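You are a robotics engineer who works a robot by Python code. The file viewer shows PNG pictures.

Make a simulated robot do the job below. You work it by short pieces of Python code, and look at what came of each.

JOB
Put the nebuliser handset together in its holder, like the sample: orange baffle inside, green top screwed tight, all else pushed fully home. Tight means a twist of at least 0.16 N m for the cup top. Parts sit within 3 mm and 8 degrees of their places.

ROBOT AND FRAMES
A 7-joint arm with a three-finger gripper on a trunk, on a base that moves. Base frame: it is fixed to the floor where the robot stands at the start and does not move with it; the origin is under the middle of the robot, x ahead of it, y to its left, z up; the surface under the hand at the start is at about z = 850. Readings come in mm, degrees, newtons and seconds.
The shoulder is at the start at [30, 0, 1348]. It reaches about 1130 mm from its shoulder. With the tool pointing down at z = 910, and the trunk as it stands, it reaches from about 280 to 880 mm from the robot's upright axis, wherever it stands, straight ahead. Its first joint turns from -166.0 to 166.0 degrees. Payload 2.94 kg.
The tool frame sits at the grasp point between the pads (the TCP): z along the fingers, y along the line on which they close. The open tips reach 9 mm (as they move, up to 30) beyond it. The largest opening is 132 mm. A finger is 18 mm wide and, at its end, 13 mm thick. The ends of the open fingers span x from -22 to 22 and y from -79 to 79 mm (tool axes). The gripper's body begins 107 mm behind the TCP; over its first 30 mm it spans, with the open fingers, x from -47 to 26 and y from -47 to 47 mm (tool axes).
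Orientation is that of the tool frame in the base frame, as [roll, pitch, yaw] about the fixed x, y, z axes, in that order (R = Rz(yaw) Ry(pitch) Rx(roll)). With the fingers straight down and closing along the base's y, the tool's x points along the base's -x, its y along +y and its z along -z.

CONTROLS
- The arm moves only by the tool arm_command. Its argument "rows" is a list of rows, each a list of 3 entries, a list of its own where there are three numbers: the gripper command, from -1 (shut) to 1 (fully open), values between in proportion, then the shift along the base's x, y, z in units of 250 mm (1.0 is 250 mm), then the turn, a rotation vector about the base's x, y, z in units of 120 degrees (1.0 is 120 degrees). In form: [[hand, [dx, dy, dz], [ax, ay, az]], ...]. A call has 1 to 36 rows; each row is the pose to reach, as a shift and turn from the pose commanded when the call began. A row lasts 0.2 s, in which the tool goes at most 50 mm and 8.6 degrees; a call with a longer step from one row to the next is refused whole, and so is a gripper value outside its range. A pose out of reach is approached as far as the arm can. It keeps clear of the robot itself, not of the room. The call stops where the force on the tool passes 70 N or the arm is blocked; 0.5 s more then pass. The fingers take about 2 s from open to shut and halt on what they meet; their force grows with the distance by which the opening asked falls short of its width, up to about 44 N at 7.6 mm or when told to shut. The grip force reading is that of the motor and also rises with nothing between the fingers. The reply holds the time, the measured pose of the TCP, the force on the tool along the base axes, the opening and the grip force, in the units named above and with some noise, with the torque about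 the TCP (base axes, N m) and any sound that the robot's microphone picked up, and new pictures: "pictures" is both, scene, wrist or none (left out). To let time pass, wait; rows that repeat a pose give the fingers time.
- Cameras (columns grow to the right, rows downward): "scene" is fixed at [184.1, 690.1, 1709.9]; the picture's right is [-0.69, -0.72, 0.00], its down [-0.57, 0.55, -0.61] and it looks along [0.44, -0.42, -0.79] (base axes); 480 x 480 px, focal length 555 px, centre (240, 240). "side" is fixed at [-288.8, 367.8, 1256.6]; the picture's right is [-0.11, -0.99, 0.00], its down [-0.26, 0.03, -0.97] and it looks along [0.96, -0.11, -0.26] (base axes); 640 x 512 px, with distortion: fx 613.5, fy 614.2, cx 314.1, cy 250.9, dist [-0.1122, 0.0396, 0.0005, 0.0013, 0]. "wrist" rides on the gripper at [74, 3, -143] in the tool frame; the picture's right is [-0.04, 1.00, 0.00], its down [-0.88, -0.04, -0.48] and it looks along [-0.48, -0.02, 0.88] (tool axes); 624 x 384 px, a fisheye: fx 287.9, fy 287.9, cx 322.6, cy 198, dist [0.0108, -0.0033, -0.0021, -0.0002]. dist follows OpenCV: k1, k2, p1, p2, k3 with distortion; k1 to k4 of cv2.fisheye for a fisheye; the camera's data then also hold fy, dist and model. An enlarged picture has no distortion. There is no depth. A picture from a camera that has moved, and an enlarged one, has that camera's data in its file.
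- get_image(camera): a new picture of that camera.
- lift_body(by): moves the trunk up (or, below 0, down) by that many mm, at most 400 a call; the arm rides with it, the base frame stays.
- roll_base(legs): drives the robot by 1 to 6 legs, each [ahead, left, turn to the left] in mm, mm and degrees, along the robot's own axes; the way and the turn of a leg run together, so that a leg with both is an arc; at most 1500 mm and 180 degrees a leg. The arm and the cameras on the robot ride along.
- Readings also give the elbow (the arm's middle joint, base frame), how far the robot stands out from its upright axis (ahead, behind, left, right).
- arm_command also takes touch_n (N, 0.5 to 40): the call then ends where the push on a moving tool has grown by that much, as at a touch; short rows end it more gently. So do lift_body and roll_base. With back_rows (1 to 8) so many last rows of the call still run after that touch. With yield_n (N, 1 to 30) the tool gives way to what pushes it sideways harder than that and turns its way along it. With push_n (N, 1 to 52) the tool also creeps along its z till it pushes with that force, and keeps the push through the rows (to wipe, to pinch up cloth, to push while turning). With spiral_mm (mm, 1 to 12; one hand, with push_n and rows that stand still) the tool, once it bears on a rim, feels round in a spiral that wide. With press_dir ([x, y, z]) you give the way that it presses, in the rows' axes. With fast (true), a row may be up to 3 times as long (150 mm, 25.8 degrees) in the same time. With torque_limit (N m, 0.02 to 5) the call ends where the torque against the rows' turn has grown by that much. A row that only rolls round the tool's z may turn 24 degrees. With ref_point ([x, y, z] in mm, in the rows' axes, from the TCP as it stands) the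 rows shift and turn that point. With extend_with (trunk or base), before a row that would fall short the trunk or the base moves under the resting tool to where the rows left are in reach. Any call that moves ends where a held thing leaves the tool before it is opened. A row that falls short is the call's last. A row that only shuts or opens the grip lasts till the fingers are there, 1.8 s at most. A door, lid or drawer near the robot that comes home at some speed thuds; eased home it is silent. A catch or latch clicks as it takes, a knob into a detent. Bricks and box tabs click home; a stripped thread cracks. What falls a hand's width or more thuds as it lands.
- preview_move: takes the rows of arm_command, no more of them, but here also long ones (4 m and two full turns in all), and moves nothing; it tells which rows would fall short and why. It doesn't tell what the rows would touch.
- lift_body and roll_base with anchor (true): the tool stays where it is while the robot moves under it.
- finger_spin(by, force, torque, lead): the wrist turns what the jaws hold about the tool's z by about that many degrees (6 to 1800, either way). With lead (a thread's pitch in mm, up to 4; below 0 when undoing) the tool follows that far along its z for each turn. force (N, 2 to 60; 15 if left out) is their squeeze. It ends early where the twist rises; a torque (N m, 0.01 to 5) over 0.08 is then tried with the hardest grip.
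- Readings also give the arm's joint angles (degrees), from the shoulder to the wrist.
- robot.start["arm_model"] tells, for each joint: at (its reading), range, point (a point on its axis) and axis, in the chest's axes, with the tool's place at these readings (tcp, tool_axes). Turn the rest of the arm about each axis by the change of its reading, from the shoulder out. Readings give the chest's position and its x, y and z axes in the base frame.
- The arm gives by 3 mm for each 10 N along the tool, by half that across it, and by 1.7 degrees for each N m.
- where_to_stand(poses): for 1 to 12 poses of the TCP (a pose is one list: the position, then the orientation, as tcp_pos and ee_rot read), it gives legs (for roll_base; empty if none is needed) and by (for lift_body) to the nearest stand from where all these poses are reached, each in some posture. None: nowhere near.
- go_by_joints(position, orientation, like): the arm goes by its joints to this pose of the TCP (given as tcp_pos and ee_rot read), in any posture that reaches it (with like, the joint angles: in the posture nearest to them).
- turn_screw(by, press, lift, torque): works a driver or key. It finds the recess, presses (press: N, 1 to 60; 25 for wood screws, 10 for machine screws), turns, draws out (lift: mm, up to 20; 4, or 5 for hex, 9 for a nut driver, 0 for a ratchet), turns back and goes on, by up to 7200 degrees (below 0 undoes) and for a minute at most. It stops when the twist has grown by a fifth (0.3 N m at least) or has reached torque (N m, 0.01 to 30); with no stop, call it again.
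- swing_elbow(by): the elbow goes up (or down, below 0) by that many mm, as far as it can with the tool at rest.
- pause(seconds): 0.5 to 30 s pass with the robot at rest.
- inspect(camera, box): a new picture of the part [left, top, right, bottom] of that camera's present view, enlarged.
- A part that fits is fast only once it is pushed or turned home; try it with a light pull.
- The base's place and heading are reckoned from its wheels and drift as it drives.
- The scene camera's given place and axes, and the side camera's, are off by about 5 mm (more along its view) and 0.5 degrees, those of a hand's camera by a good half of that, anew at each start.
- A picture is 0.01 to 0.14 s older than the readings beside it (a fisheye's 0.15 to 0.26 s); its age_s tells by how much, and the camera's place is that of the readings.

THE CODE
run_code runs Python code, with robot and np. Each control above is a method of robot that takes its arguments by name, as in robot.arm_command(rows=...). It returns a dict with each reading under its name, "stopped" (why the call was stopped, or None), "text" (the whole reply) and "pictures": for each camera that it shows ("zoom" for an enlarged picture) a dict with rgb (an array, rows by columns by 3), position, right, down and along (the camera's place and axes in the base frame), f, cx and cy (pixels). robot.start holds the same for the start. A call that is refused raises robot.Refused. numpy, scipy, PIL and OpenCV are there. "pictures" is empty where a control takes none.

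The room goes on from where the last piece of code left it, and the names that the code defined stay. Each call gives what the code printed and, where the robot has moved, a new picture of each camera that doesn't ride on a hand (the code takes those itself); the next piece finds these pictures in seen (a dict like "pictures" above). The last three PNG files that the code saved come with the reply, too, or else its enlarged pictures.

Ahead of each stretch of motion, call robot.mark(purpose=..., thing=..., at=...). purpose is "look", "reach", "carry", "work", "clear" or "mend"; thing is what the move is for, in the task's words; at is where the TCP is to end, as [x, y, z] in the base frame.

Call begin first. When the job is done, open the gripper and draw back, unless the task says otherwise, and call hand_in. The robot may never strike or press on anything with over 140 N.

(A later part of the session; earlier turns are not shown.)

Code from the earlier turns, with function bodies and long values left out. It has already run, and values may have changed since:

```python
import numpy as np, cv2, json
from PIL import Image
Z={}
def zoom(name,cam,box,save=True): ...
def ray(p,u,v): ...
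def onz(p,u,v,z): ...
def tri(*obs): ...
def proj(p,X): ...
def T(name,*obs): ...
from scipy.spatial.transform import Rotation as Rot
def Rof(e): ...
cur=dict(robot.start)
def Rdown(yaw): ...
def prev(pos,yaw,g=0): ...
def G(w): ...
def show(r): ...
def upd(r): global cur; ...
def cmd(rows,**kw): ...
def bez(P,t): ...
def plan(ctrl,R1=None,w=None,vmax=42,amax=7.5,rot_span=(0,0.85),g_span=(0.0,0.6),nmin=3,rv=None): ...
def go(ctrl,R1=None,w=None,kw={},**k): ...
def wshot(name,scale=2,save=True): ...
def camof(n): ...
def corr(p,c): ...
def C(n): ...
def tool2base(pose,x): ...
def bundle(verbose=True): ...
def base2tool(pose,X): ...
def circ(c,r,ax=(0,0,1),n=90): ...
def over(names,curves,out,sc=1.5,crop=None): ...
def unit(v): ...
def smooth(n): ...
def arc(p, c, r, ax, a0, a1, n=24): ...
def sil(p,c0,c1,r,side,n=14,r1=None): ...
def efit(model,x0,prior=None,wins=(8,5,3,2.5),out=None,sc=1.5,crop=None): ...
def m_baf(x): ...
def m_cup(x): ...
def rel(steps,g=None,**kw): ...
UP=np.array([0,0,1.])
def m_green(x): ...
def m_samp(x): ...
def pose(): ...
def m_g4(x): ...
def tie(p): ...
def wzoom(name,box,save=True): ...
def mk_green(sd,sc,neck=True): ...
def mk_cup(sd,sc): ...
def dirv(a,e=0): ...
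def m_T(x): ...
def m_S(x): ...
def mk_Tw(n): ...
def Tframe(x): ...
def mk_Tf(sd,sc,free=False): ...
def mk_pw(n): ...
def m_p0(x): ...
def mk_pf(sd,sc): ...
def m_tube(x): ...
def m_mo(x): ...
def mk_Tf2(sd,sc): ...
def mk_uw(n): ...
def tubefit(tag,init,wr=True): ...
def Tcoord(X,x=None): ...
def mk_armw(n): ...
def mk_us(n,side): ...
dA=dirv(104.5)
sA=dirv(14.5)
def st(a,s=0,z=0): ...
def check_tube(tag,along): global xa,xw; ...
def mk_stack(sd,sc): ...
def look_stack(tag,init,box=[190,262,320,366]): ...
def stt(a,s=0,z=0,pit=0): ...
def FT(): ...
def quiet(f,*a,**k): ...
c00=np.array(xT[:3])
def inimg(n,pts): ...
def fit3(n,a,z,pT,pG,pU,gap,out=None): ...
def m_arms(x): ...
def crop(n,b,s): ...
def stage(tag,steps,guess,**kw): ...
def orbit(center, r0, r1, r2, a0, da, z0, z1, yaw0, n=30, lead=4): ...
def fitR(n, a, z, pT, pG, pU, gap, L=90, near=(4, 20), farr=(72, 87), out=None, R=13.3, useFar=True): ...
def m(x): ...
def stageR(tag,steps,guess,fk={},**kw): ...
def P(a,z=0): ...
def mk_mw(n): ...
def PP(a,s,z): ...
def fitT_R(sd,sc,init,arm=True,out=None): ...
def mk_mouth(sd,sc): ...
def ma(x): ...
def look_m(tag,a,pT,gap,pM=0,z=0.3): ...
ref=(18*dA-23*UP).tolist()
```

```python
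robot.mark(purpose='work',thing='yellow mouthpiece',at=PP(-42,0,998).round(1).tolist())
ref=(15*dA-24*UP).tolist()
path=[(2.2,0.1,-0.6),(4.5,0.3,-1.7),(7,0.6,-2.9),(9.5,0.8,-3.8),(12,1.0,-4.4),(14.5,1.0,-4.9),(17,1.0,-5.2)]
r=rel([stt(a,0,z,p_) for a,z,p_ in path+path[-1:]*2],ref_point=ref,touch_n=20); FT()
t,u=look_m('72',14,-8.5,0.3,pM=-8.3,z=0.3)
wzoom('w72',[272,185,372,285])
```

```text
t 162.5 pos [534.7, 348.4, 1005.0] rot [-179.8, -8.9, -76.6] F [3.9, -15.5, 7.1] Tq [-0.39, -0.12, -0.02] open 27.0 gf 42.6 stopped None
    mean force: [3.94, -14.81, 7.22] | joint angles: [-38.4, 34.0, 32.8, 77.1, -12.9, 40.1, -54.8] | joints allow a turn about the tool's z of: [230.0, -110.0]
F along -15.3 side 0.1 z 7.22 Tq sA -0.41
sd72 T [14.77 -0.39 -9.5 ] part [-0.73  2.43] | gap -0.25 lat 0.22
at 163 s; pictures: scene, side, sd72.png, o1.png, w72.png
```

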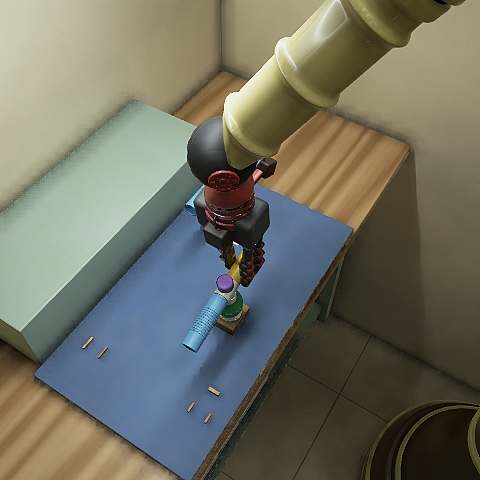

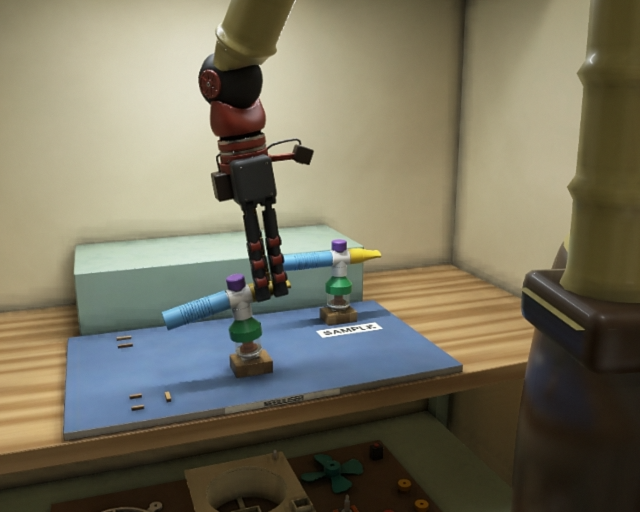

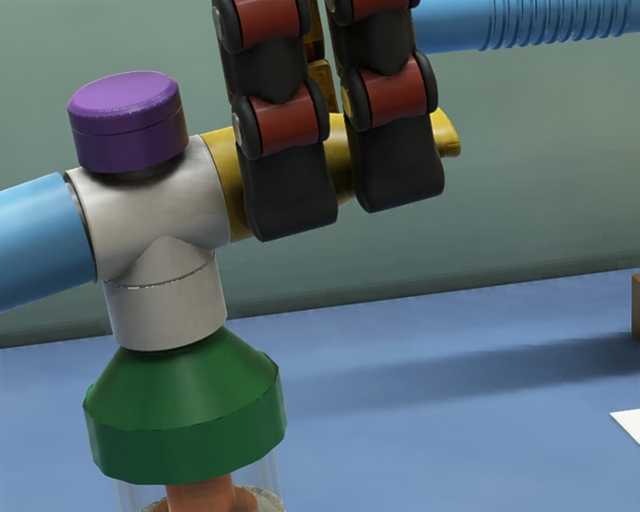

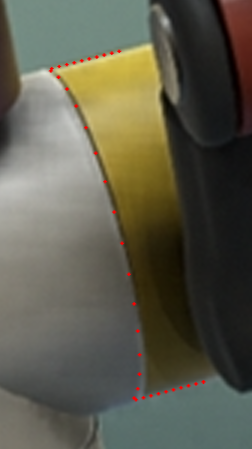

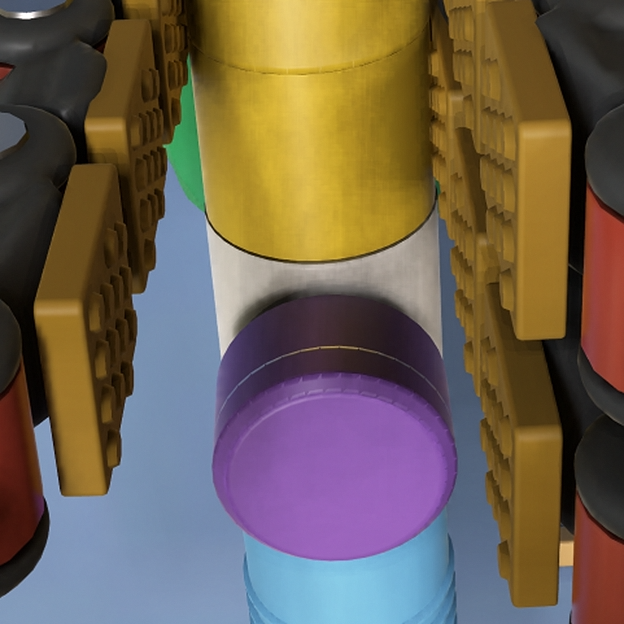

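```python
ref=(19*dA-21*UP).tolist()
back=[(-3.5,0,0.6),(-7,-0.3,1.5),(-10.5,-0.9,3.0),(-13.5,-1.6,4.6),(-16,-2.2,5.9),(-17.5,-2.5,6.6),(-17.5,-2.5,6.6)]
r=rel([stt(a,0,z,p_) for a,z,p_ in back],ref_point=ref); FT()
t,u=look_m('73',2,-1.4,0.3,pM=-1.2,z=0)
wzoom('w73',[272,185,372,285]); zoom('sd73b','side',[160,255,320,383])
```

```text
t 164.1 pos [540.8, 334.6, 998.0] rot [-179.9, -1.6, -76.5] F [0.3, -2.0, 2.5] Tq [-0.01, -0.01, -0.02] open 27.0 gf 42.7 stopped None
    joint angles: [-33.9, 32.0, 34.1, 79.9, -2.7, 34.1, -67.3] | joints allow a turn about the tool's z of: [240.0, -100.0]
F along -2.0 side -0.2 z 2.5 Tq sA -0.01
sd73 T [ 4.31  0.39 -1.48] part [-11.59   0.4 ] | gap -0.11 lat -0.4
at 164 s; pictures: scene, side, o1.png, w73.png, sd73b.png
```

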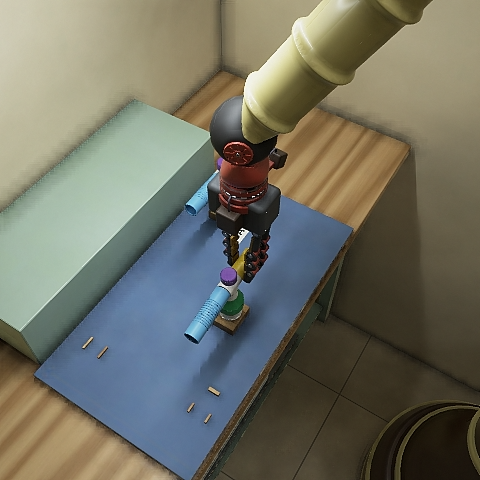

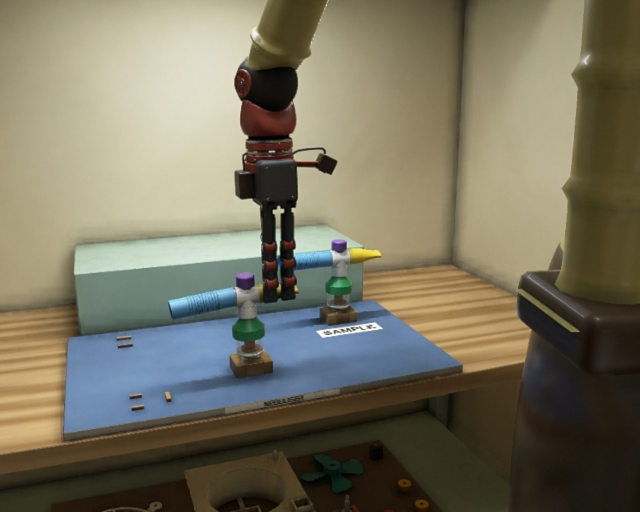

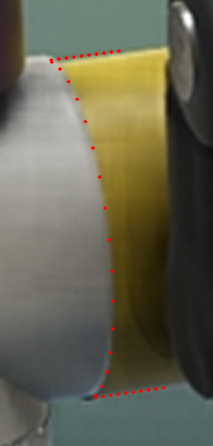

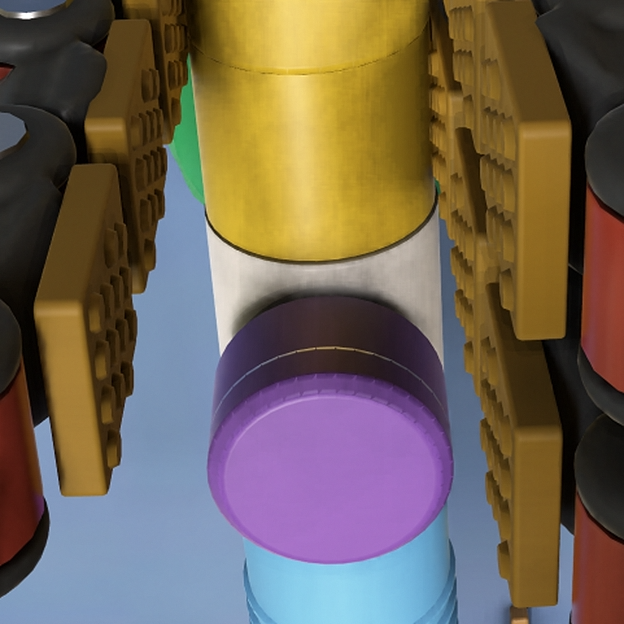

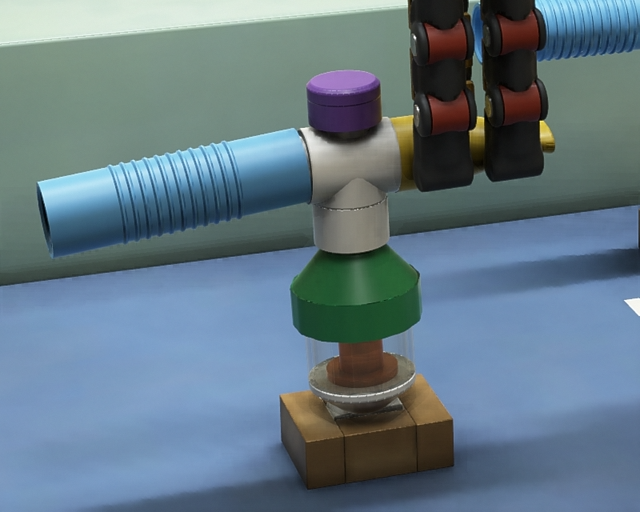

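```python
ref=(15*dA-24*UP).tolist()
r=rel([stt(-1.8,0,-0.1,0.5),stt(-3.4,0,-0.2,1.0),stt(-4.2,0,-0.2,1.2),stt(-4.2,0,-0.2,1.2)],ref_point=ref); FT()
t,u=look_m('74',0.7,-0.4,0.3,pM=-0.3,z=0)
wzoom('w74',[272,185,372,285]); zoom('sd74b','side',[160,255,320,383])
```

```text
t 164.9 pos [540.3, 329.3, 995.5] rot [-179.6, -0.4, -76.5] F [0.4, -0.5, 2.3] Tq [0.07, 0.01, -0.05] open 27.0 gf 42.3 stopped None
    joint angles: [-33.0, 31.3, 34.6, 80.8, -0.9, 32.7, -69.6] | joints allow a turn about the tool's z of: [240.0, -100.0]
F along -0.6 side 0.3 z 2.3 Tq sA 0.07
sd74 T [-0.5  -0.6   0.88] part [-16.38  -1.08] | gap -0.11 lat -0.23
at 165 s; pictures: scene, side, o1.png, w74.png, sd74b.png
```

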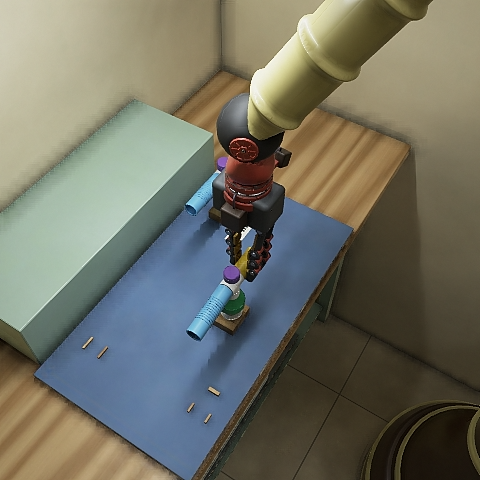

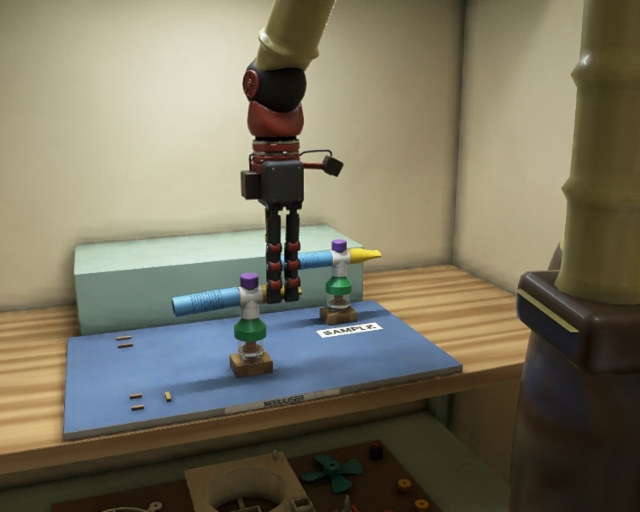

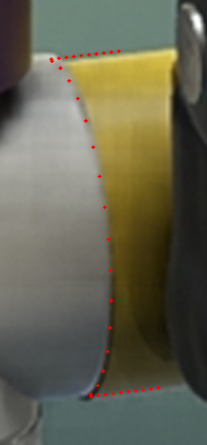

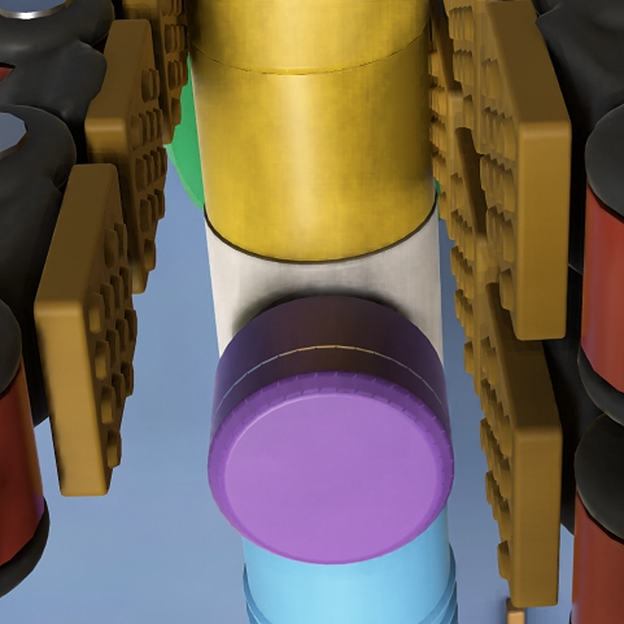

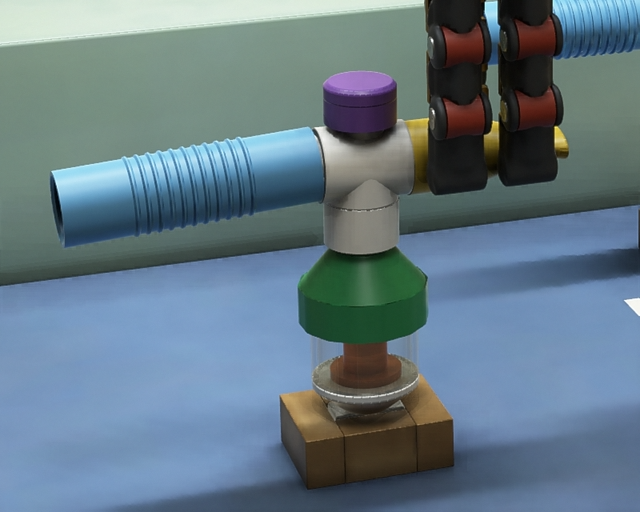

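```python
robot.mark(purpose='clear',thing='yellow mouthpiece',at=(np.array(cur['tcp_pos'])+[0,0,70]).round(1).tolist())
r=cmd([[G(44),[0,0,0.8/250],[0,0,0]]]+[[G(44),(np.array(st(a,0,z))/250).tolist(),[0,0,0]] for a,z in ((0,6),(-1,18),(-3,35),(-6,52),(-8,64),(-9,70))])
zoom('sd75','side',[160,255,320,383]); zoom('sd75z','side',[195,262,301,347]); zoom('sc75','scene',[175,235,285,345])
```

```text
t 167.4 pos [541.9, 319.7, 1067.9] rot [-179.6, -0.5, -76.5] F [-0.7, 0.2, -0.8] Tq [-0.01, 0.0, 0.02] open 44.6 gf 0.0 stopped None
    joint angles: [-32.2, 24.9, 32.6, 83.8, -0.8, 38.2, -70.6] | joints allow a turn about the tool's z of: [240.0, -100.0]
at 167 s; pictures: scene, side, sd75.png, sd75z.png, sc75.png
```

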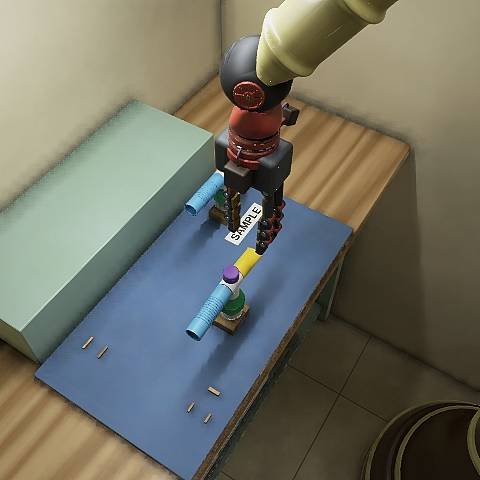

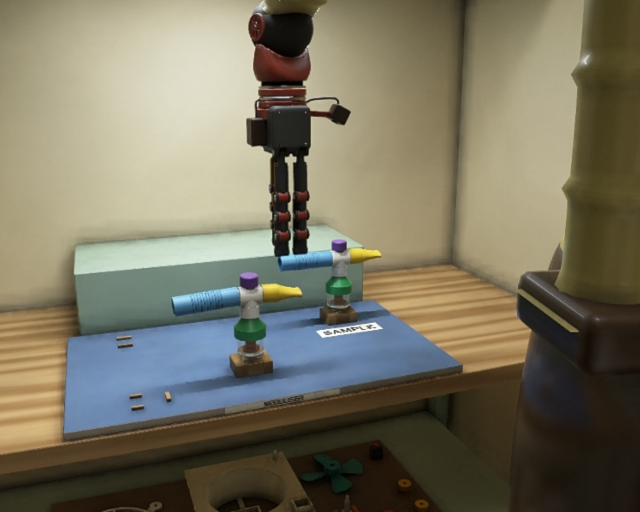

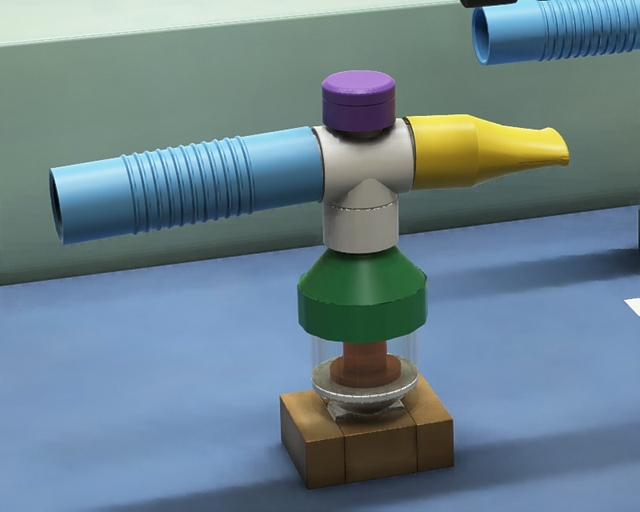

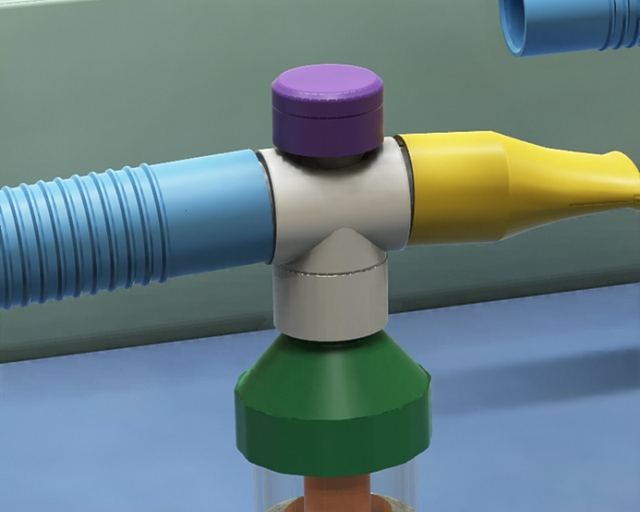

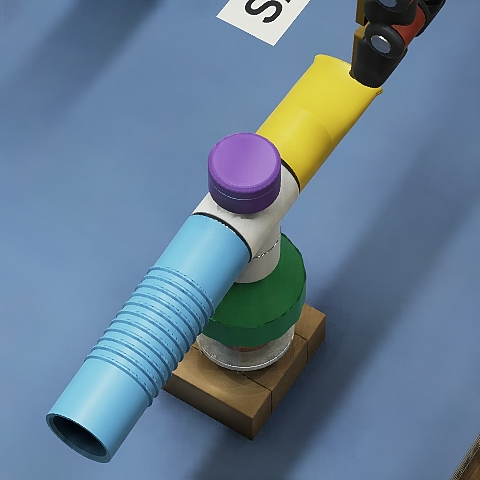

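```python
def final_fit(tag):
    zoom('sdL'+tag,'side',[165,265,271,350],save=False); zoom('sdR'+tag,'side',[215,262,321,347],save=False); zoom('sdB'+tag,'side',[197,300,303,385],save=False)
    def fr(x): d=dirv(104.4,x[2]); return c00+dA*x[0]+UP*x[1],d,np.cross(sA,d)
    n='sdR'+tag; p=C(n)
    def mT(x):
        c,d,up=fr(x); o=[]
        for s in (1,-1): o+=[(n,sil(p,c-up*28,c-up*16,13.3,s,8)),(n,sil(p,c+up*16,c+up*27,13,s,8))]
        return o+[(n,arc(p,c-up*30,13.3,up,-70,70,16)),(n,arc(p,c+up*24,13,up,-70,70,12)),(n,arc(p,c-up*14,13.3,up,-60,60,12))]
    t=quiet(efit,mT,[0,0,0],prior=[4,4,4],wins=(6,4,3)); ct,dt,ut=fr(t)
    def mM(x):
        c,d,up=fr(x); o=[]
        for s in (1,-1): o+=[(n,sil(p,c-d*2,c-d*21,13.3,s,14))]
        return o+[(n,arc(p,c,13.3,d,10,70,8)),(n,arc(p,c,13.3,d,-70,-10,8)),(n,arc(p,c-d*23,13.3,d,-70,70,14))]
    m=quiet(efit,mM,[t[0]-17,t[1]+.3,4],prior=[2,2,3],wins=(3,2.5),out='o2',sc=3); cm,dm,um=fr(m)
    n2='sdL'+tag; p2=C(n2)
    def mU(x):
        c,d,up=fr(x); o=[]
        for s in (1,-1): o+=[(n2,sil(p2,c+d*3,c+d*21,13.3,s,12)),(n2,sil(p2,c+d*69,c+d*87,13.3,s,12))]
        return o+[(n2,arc(p2,c+d*90,13.3,d,-70,70,14))]
    u=quiet(efit,mU,[t[0]+17.2,t[1]+.3,-3.7],prior=[3,3,3],wins=(7,4,3),out='o1',sc=2.5); cu,du,uu=fr(u)
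    print('T',t.round(2))
    for nm,c,d,x,s,L in (('tube',cu,du,u,1,45),('mouth',cm,dm,m,-1,28)):
        e=c-(ct+s*16*dt); ec=c+s*L*d-(ct+s*(16+L)*dt)
        print(nm,x.round(2),'socket err along/up',round(s*e@dt,2),round(e@ut,2),'angle',round(x[2]-t[2],1),'centre err',round(np.linalg.norm(ec),2))
final_fit('a')
Image.fromarray(Z['sdBa']['rgb']).save('o3.png')
```

```text
T [-0.08 -0.17  0.69]
tube [16.42  0.8  -3.1 ] socket err along/up 0.51 0.77 angle -3.8 centre err 2.24
mouth [-16.99   0.33   4.01] socket err along/up 0.9 0.7 angle 3.3 centre err 1.26
at 167 s; pictures: o2.png, o1.png, o3.png
```

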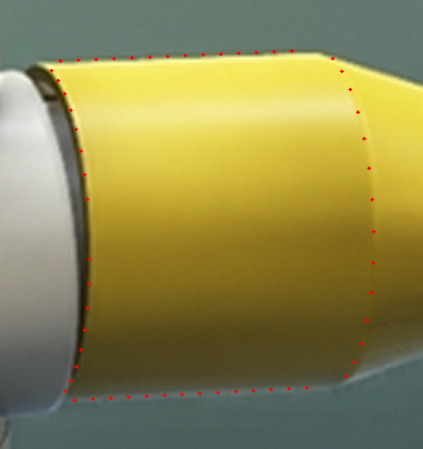

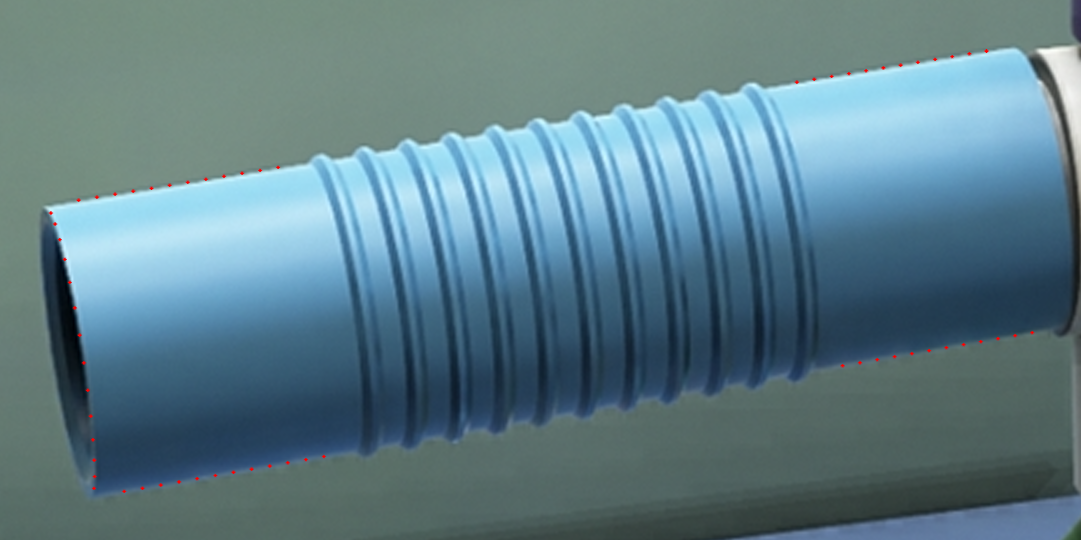

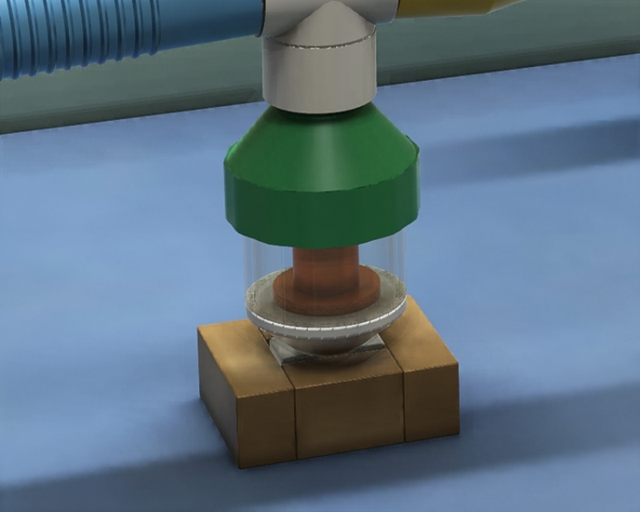

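```python
zoom('sd76','side',[200,280,306,365],save=False); zoom('sc76','scene',[190,260,270,340],save=False)
def enh(im):
    g=im.astype(float); g=(g/255)**0.7*255; return g.astype(np.uint8)
a=crop('sd13',(170,240,450,512),3); b=crop('sd76',(170,240,450,512),3)
Image.fromarray(enh(np.hstack([a,b]))).save('o1.png')
a=crop('sc13',(140,170,360,400),3.5); b=crop('sc76',(140,170,360,400),3.5)
Image.fromarray(enh(np.hstack([a,b]))).save('o2.png')
```

```text
at 167 s; pictures: o1.png, o2.png
```

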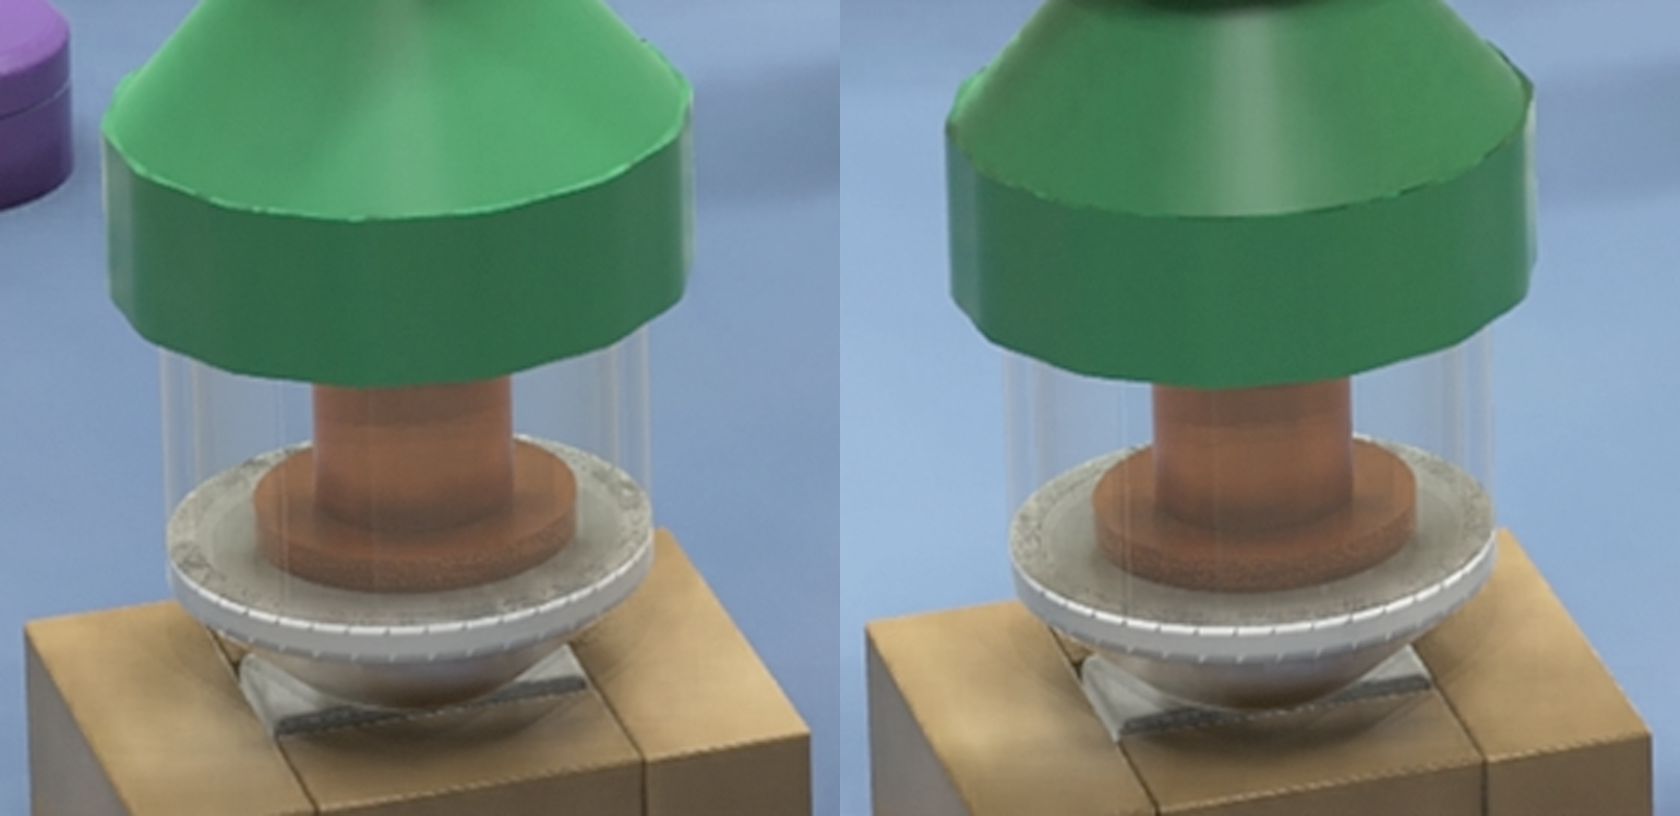

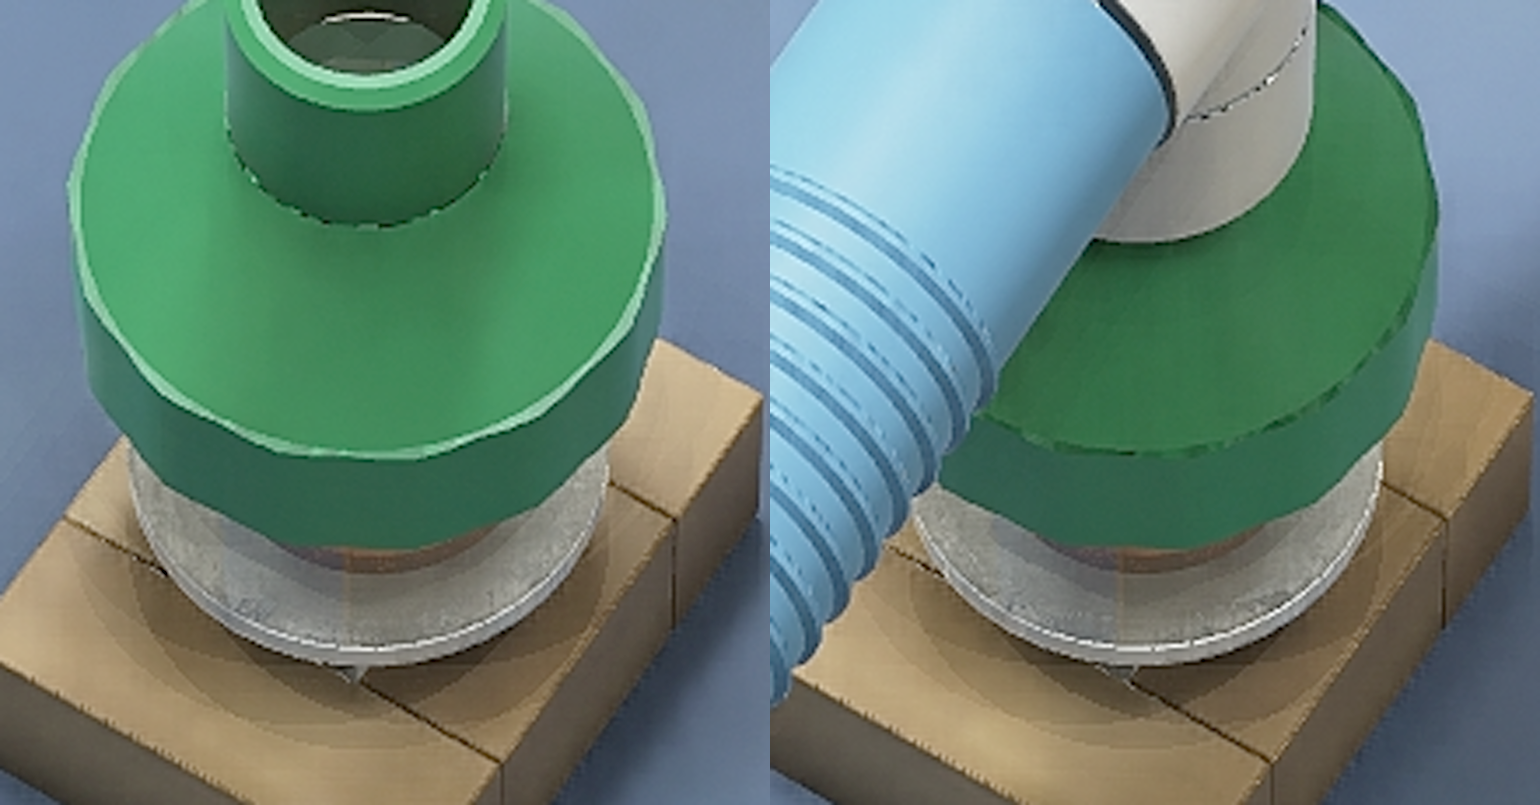

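```python
Rg=Rot.from_rotvec(sA*-3.1,degrees=True)*Rdown(284.4)
tgt=PP(62.7,0,997.9)
robot.mark(purpose='mend',thing='blue tube',at=tgt.round(1).tolist())
r=go([PP(30,0,1072),PP(63.5,0,1050),tgt],Rg,w=42,vmax=22)
wzoom('w77',[232,80,412,260]); zoom('sd77','side',[150,255,290,367])
x=efit(mk_uw('w77'),list(PP(61.4,0,972.8))+[104.4,-3.1],prior=[5,5,1.,3,.3],wins=(12,8,5,3),out='o2')
print('tool',base2tool(pose(),x[:3]).round(1))
```

```text
t 169.8 pos [515.1, 431.6, 996.5] rot [179.8, -2.7, -75.9] F [-0.3, 0.3, 0.3] Tq [-0.01, 0.0, 0.0] open 42.2 gf 0.0 stopped None
    joint angles: [-42.6, 37.7, 30.9, 73.1, -3.5, 39.6, -58.9] | joints allow a turn about the tool's z of: [230.0, -110.0]
fit [514.69, 431.5, 970.28, 105.22, -2.86] rms 0.59
tool [-1.2  0.3 26.2]
at 170 s; pictures: scene, side, w77.png, sd77.png, o2.png
```

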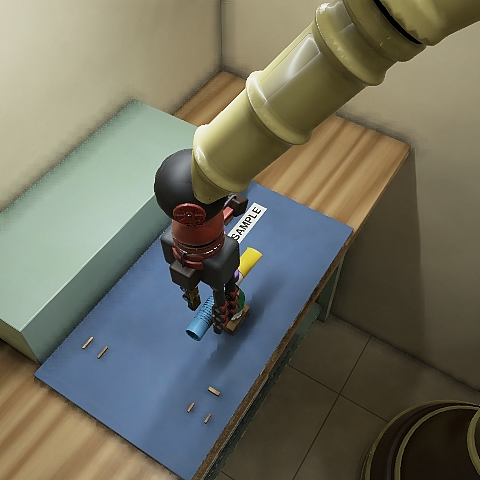

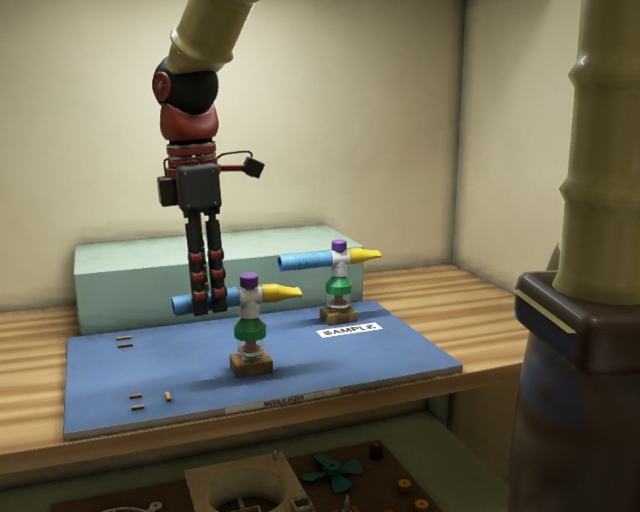

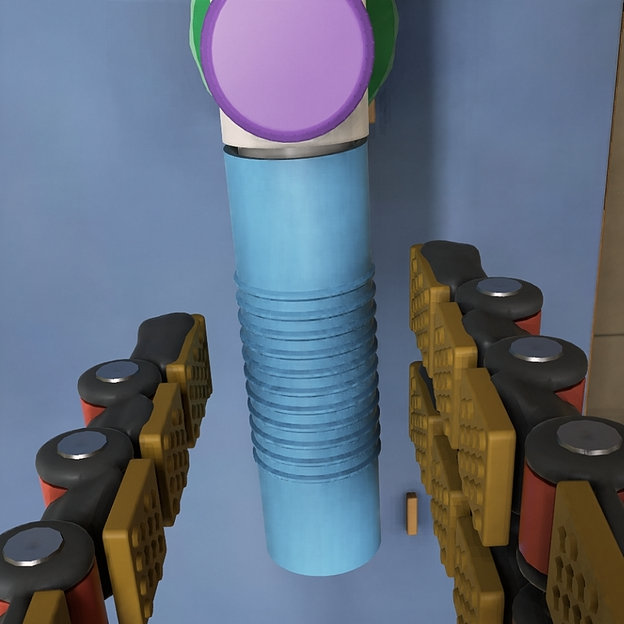

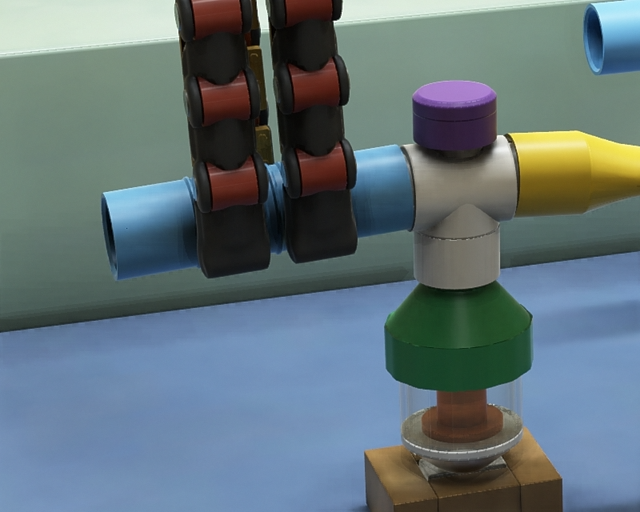

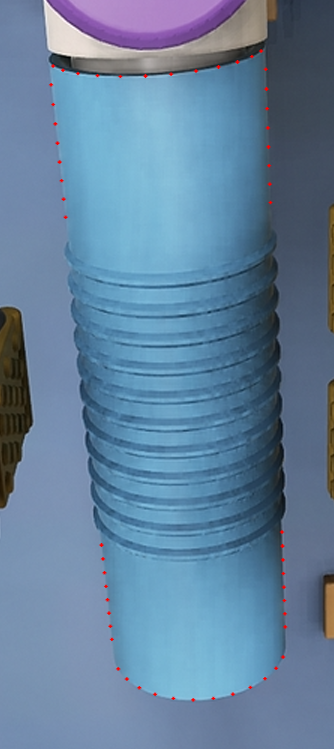

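```python
r=cmd([[G(16),[0,0,0],[0,0,0]]])
ref=(-36*dA-23*UP).tolist()
r=rel([stt(0.5,0,0,1.4),stt(2,0,0,2.8),stt(6,0,0,2.8),stt(12,0,0,2.8),stt(19,0,0,2.8),stt(27,0,0,2.8),stt(34,0,0,2.8),stt(39,0,0,2.8)],ref_point=ref,touch_n=6)
zoom('sd78','side',[150,255,310,383])
```

```text
t 171.0 pos [515.1, 431.4, 996.5] rot [179.6, -2.8, -75.8] F [-0.1, 0.6, 1.2] Tq [-0.01, 0.03, -0.05] open 25.7 gf 36.4 stopped None
    mean force: [-0.04, 0.01, 0.17] | joint angles: [-42.6, 37.7, 30.9, 73.0, -3.5, 39.7, -58.9] | joints allow a turn about the tool's z of: [230.0, -110.0]
t 173.4 pos [508.6, 469.6, 997.8] rot [179.8, 0.0, -75.8] F [-0.3, -0.2, -0.3] Tq [-0.02, 0.02, -0.01] open 25.7 gf 36.3 stopped None
    joint angles: [-44.5, 39.2, 30.0, 70.9, 0.1, 39.7, -59.8] | joints allow a turn about the tool's z of: [230.0, -110.0]
at 173 s; pictures: scene, side, sd78.png
```

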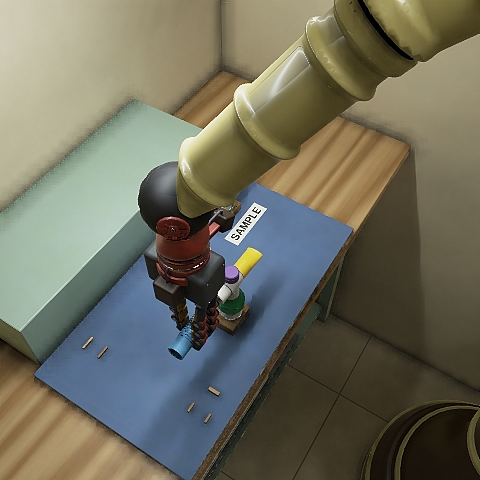

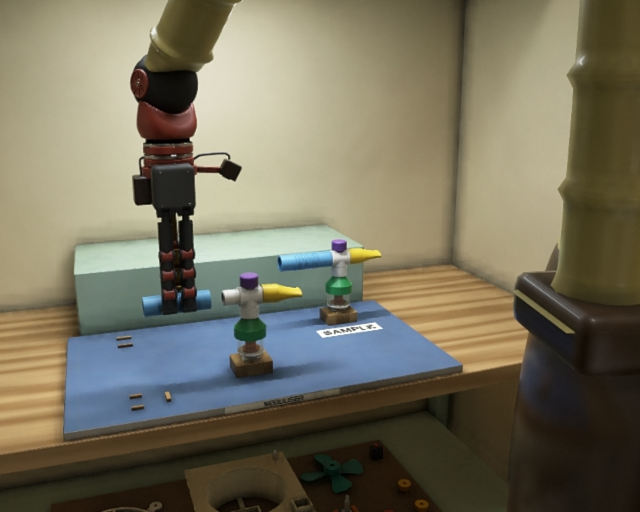

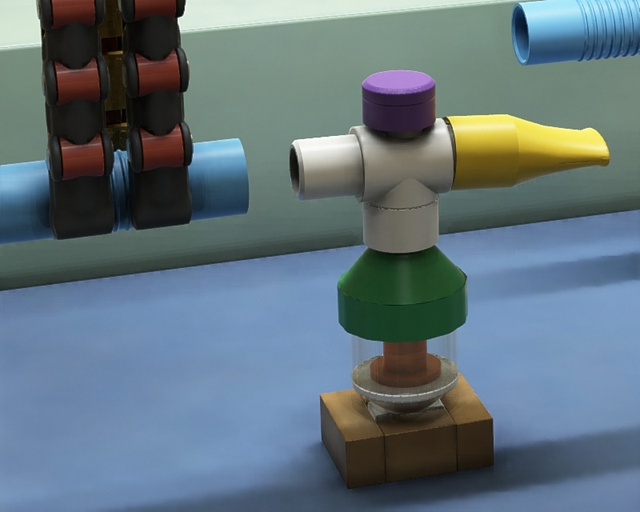

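```python
angs=(7,22,42,62,82,102,122,142,159,172,179.7)
r=rel([[0,0,0,0,0,-a] for a in angs]+[st(-4,-0.5,0)+[0,0,-179.7],st(-7.5,-0.8,0)+[0,0,-179.7],st(-9,-0.8,0)+[0,0,-179.7]])
def check_L(tag,a,pT,gap,pU=0):
    zoom('sd'+tag,'side',[140,255,290,375]); wzoom('w'+tag,[232,90,412,290])
    t,g,u=fit3('sd'+tag,a,0,pT,0,pU,gap)
    c0=tool2base(pose(),[-1.2,0,25.8])
    xw=quiet(efit,mk_uw('w'+tag),list(c0)+[104.3,0],prior=[5,5,1.,4,.5],wins=(8,5,3))
    def ma(x):
        c=c00+sA*x[0]+dA*t[0]; d=dirv(104.5); n='w'+tag; p=C(n); o=[]
        for s in (1,-1): o+=[(n,sil(p,c+d*2,c+d*13,13.3,s,8))]+([(n,sil(p,c+d*20,c+d*min(35,gap+8),10.7,s,8))] if gap>16 else [])
        return o
    xa=quiet(efit,ma,[0],prior=[3],wins=(10,7,4,3),out='o2',sc=2.5)
    print('side offset of the mouth',round(Tcoord(xw[:3]-45*dirv(xw[3],xw[4]))[1]-xa[0],2),'yaw',xw[3].round(1),'in hand',base2tool(pose(),xw[:3]).round(1))
    return t,g,u
t,g,u=check_L('79',-0.3,1.2,29)
```

```text
t 176.7 pos [508.7, 460.8, 997.5] rot [-179.8, -0.1, 104.5] F [-0.2, -0.2, -0.1] Tq [0.01, -0.01, 0.01] open 25.7 gf 36.1 stopped None
    joint angles: [-43.8, 38.4, 30.4, 71.9, 0.3, 38.9, 119.1] | joints allow a turn about the tool's z of: [50.0, -290.0]
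sd79 T [-0.14 -0.42  1.04] G [0.18 0.14 0.11] tube [45.39  0.6   0.12] | gap 29.53 lat 0.19 mis -0.9 | T on neck: lat 0.17 ax -0.55 kink 0.9 True
side offset of the mouth 1.56 yaw 104.6 in hand [-1.4 -0.1 25. ]
at 177 s; pictures: scene, side, sd79.png, w79.png, o2.png
```

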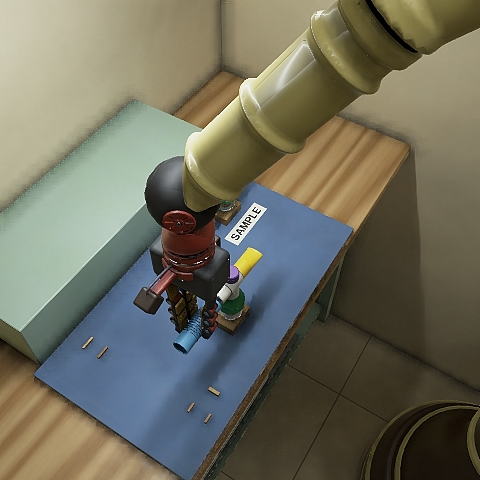

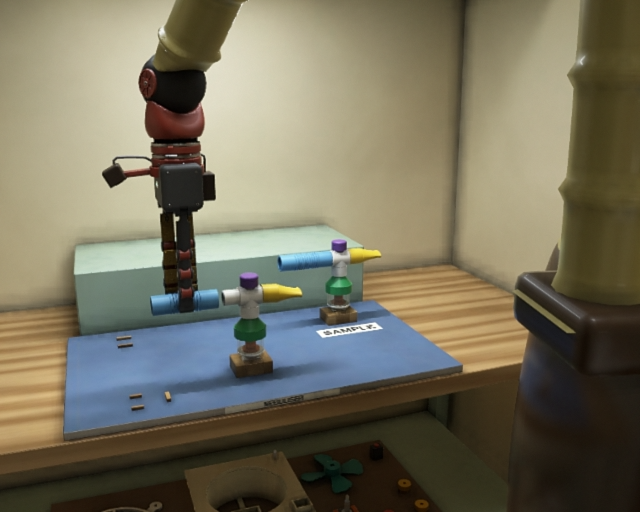

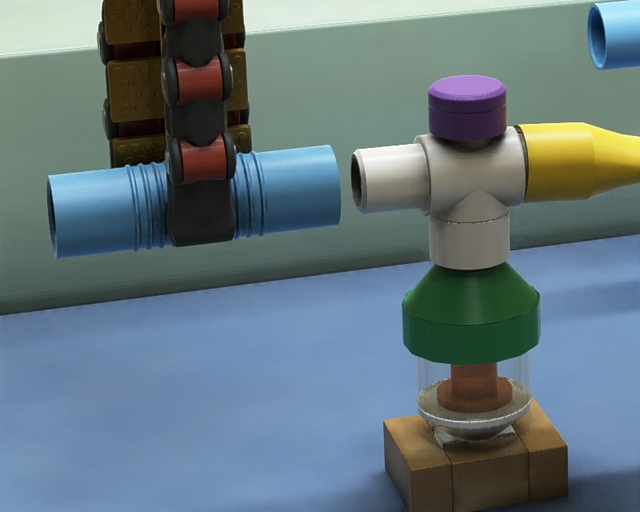

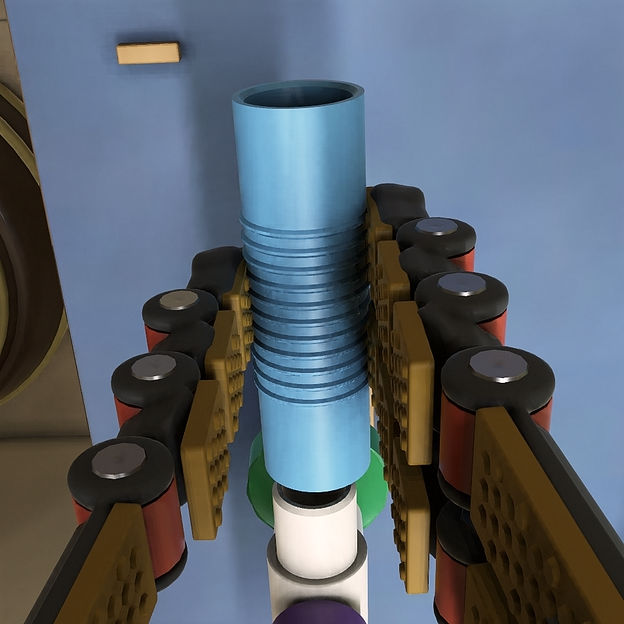

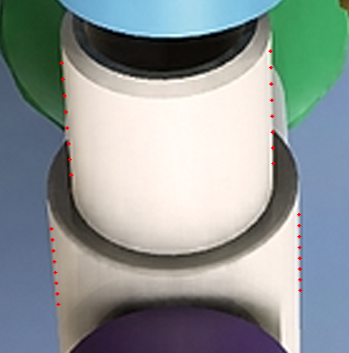

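```python
r=rel([st(-1.5,-0.8,0.4),st(-3.7,-1.3,0.7),st(-5.3,-1.3,0.7)])
t,g,u=check_L('80',-0.2,1.0,24)
```

```text
t 177.8 pos [508.3, 454.1, 999.5] rot [-179.8, -0.1, 104.5] F [-0.2, 0.6, 0.5] Tq [0.01, 0.0, -0.02] open 25.7 gf 36.7 stopped None
    joint angles: [-43.4, 37.7, 30.8, 72.6, 0.3, 38.5, 118.7] | joints allow a turn about the tool's z of: [50.0, -290.0]
sd80 T [-0.13 -0.39  1.  ] G [0.13 0.17 0.17] tube [39.61  0.77  0.1 ] | gap 23.75 lat 0.47 mis -0.9 | T on neck: lat 0.18 ax -0.55 kink 0.8 True
side offset of the mouth -0.43 yaw 104.7 in hand [-1.5 -0.1 24.8]
at 178 s; pictures: scene, side, sd80.png, w80.png, o2.png
```

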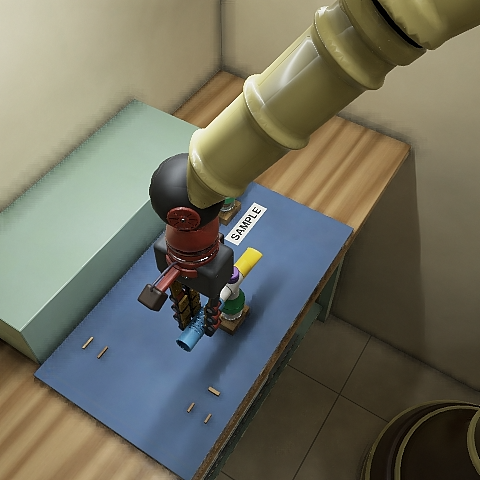

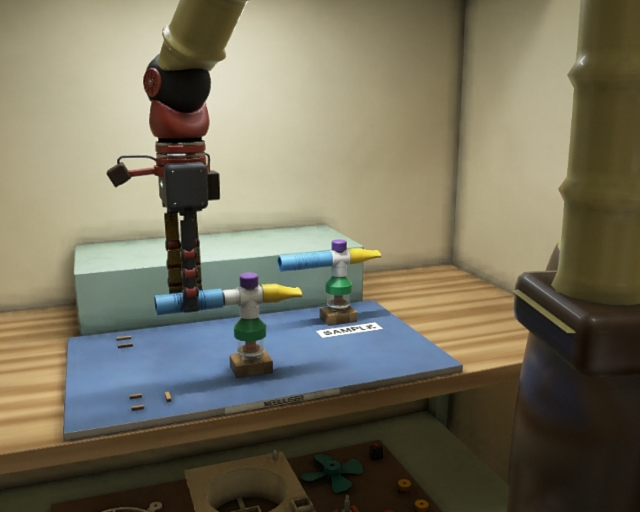

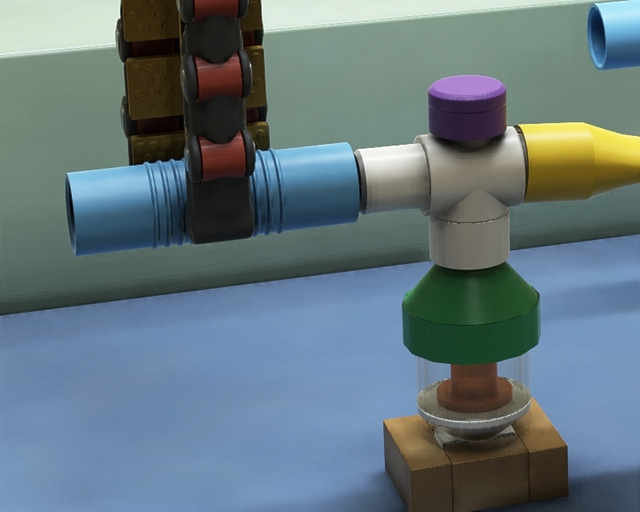

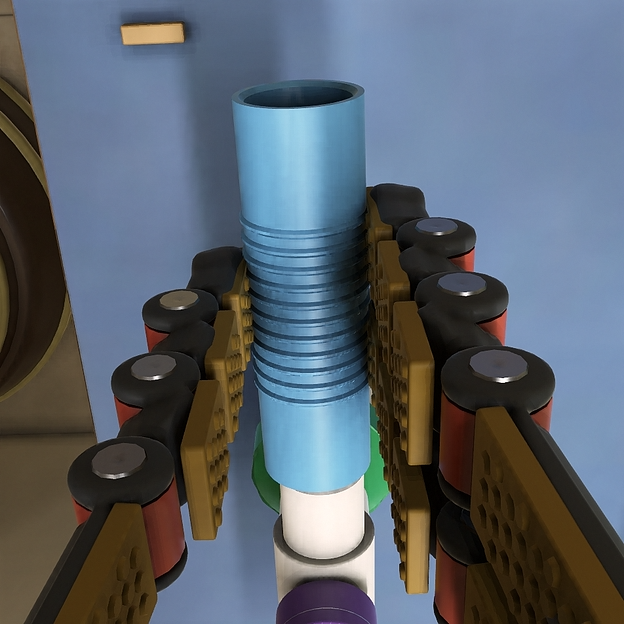

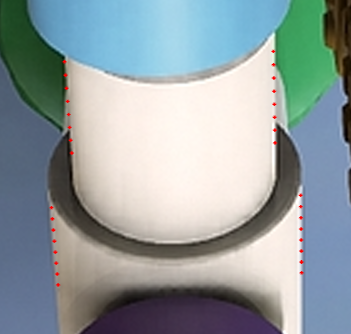

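```python
robot.mark(purpose='work',thing='blue tube',at=PP(62,0,999).round(1).tolist())
r=rel([stt(-a,0.2,z,p_) for a,z,p_ in ((2,-.2,.1),(4.5,-.3,.2),(7.5,-.4,.3),(11,-.5,.4),(14.5,-.6,.5),(18,-.7,.6),(21,-.8,.7),(23,-.8,.7),(24.3,-.8,.7))],ref_point=(-45*dA-25*UP).tolist(),touch_n=4); FT()
zoom('sd81','side',[160,255,320,383]); t,g,u=fit3('sd81',-1,0,1.3,0.5,0.8,0.3); wzoom('w81',[272,200,372,300])
```

```text
t 179.4 pos [511.0, 446.5, 998.3] rot [179.8, -0.3, 104.6] F [-0.7, 1.5, 1.5] Tq [-0.08, -0.05, 0.06] open 25.7 gf 36.6 stopped stopped in row 6: the force on the tool changed by as much as was asked; the commanded pose now lies on the row's line, as far along as the tool got
    joint angles: [-42.7, 37.0, 31.2, 73.4, 0.2, 37.7, 118.0] | joints allow a turn about the tool's z of: [50.0, -290.0] | stopped in row 6: the force on the tool changed by as much as was asked; the commanded pose now lies on the row's line, as far along as the tool got
F along 1.6 side -0.3 z 1.5 Tq sA -0.09
sd81 T [-4.34  0.46  1.54] G [-4.56  0.59  2.95] tube [13.55 -0.69  1.52] | gap 1.86 lat -1.63 mis -0.0 | T on neck: lat -0.54 ax -0.13 kink -1.4 True
at 179 s; pictures: scene, side, sd81.png, w81.png
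```

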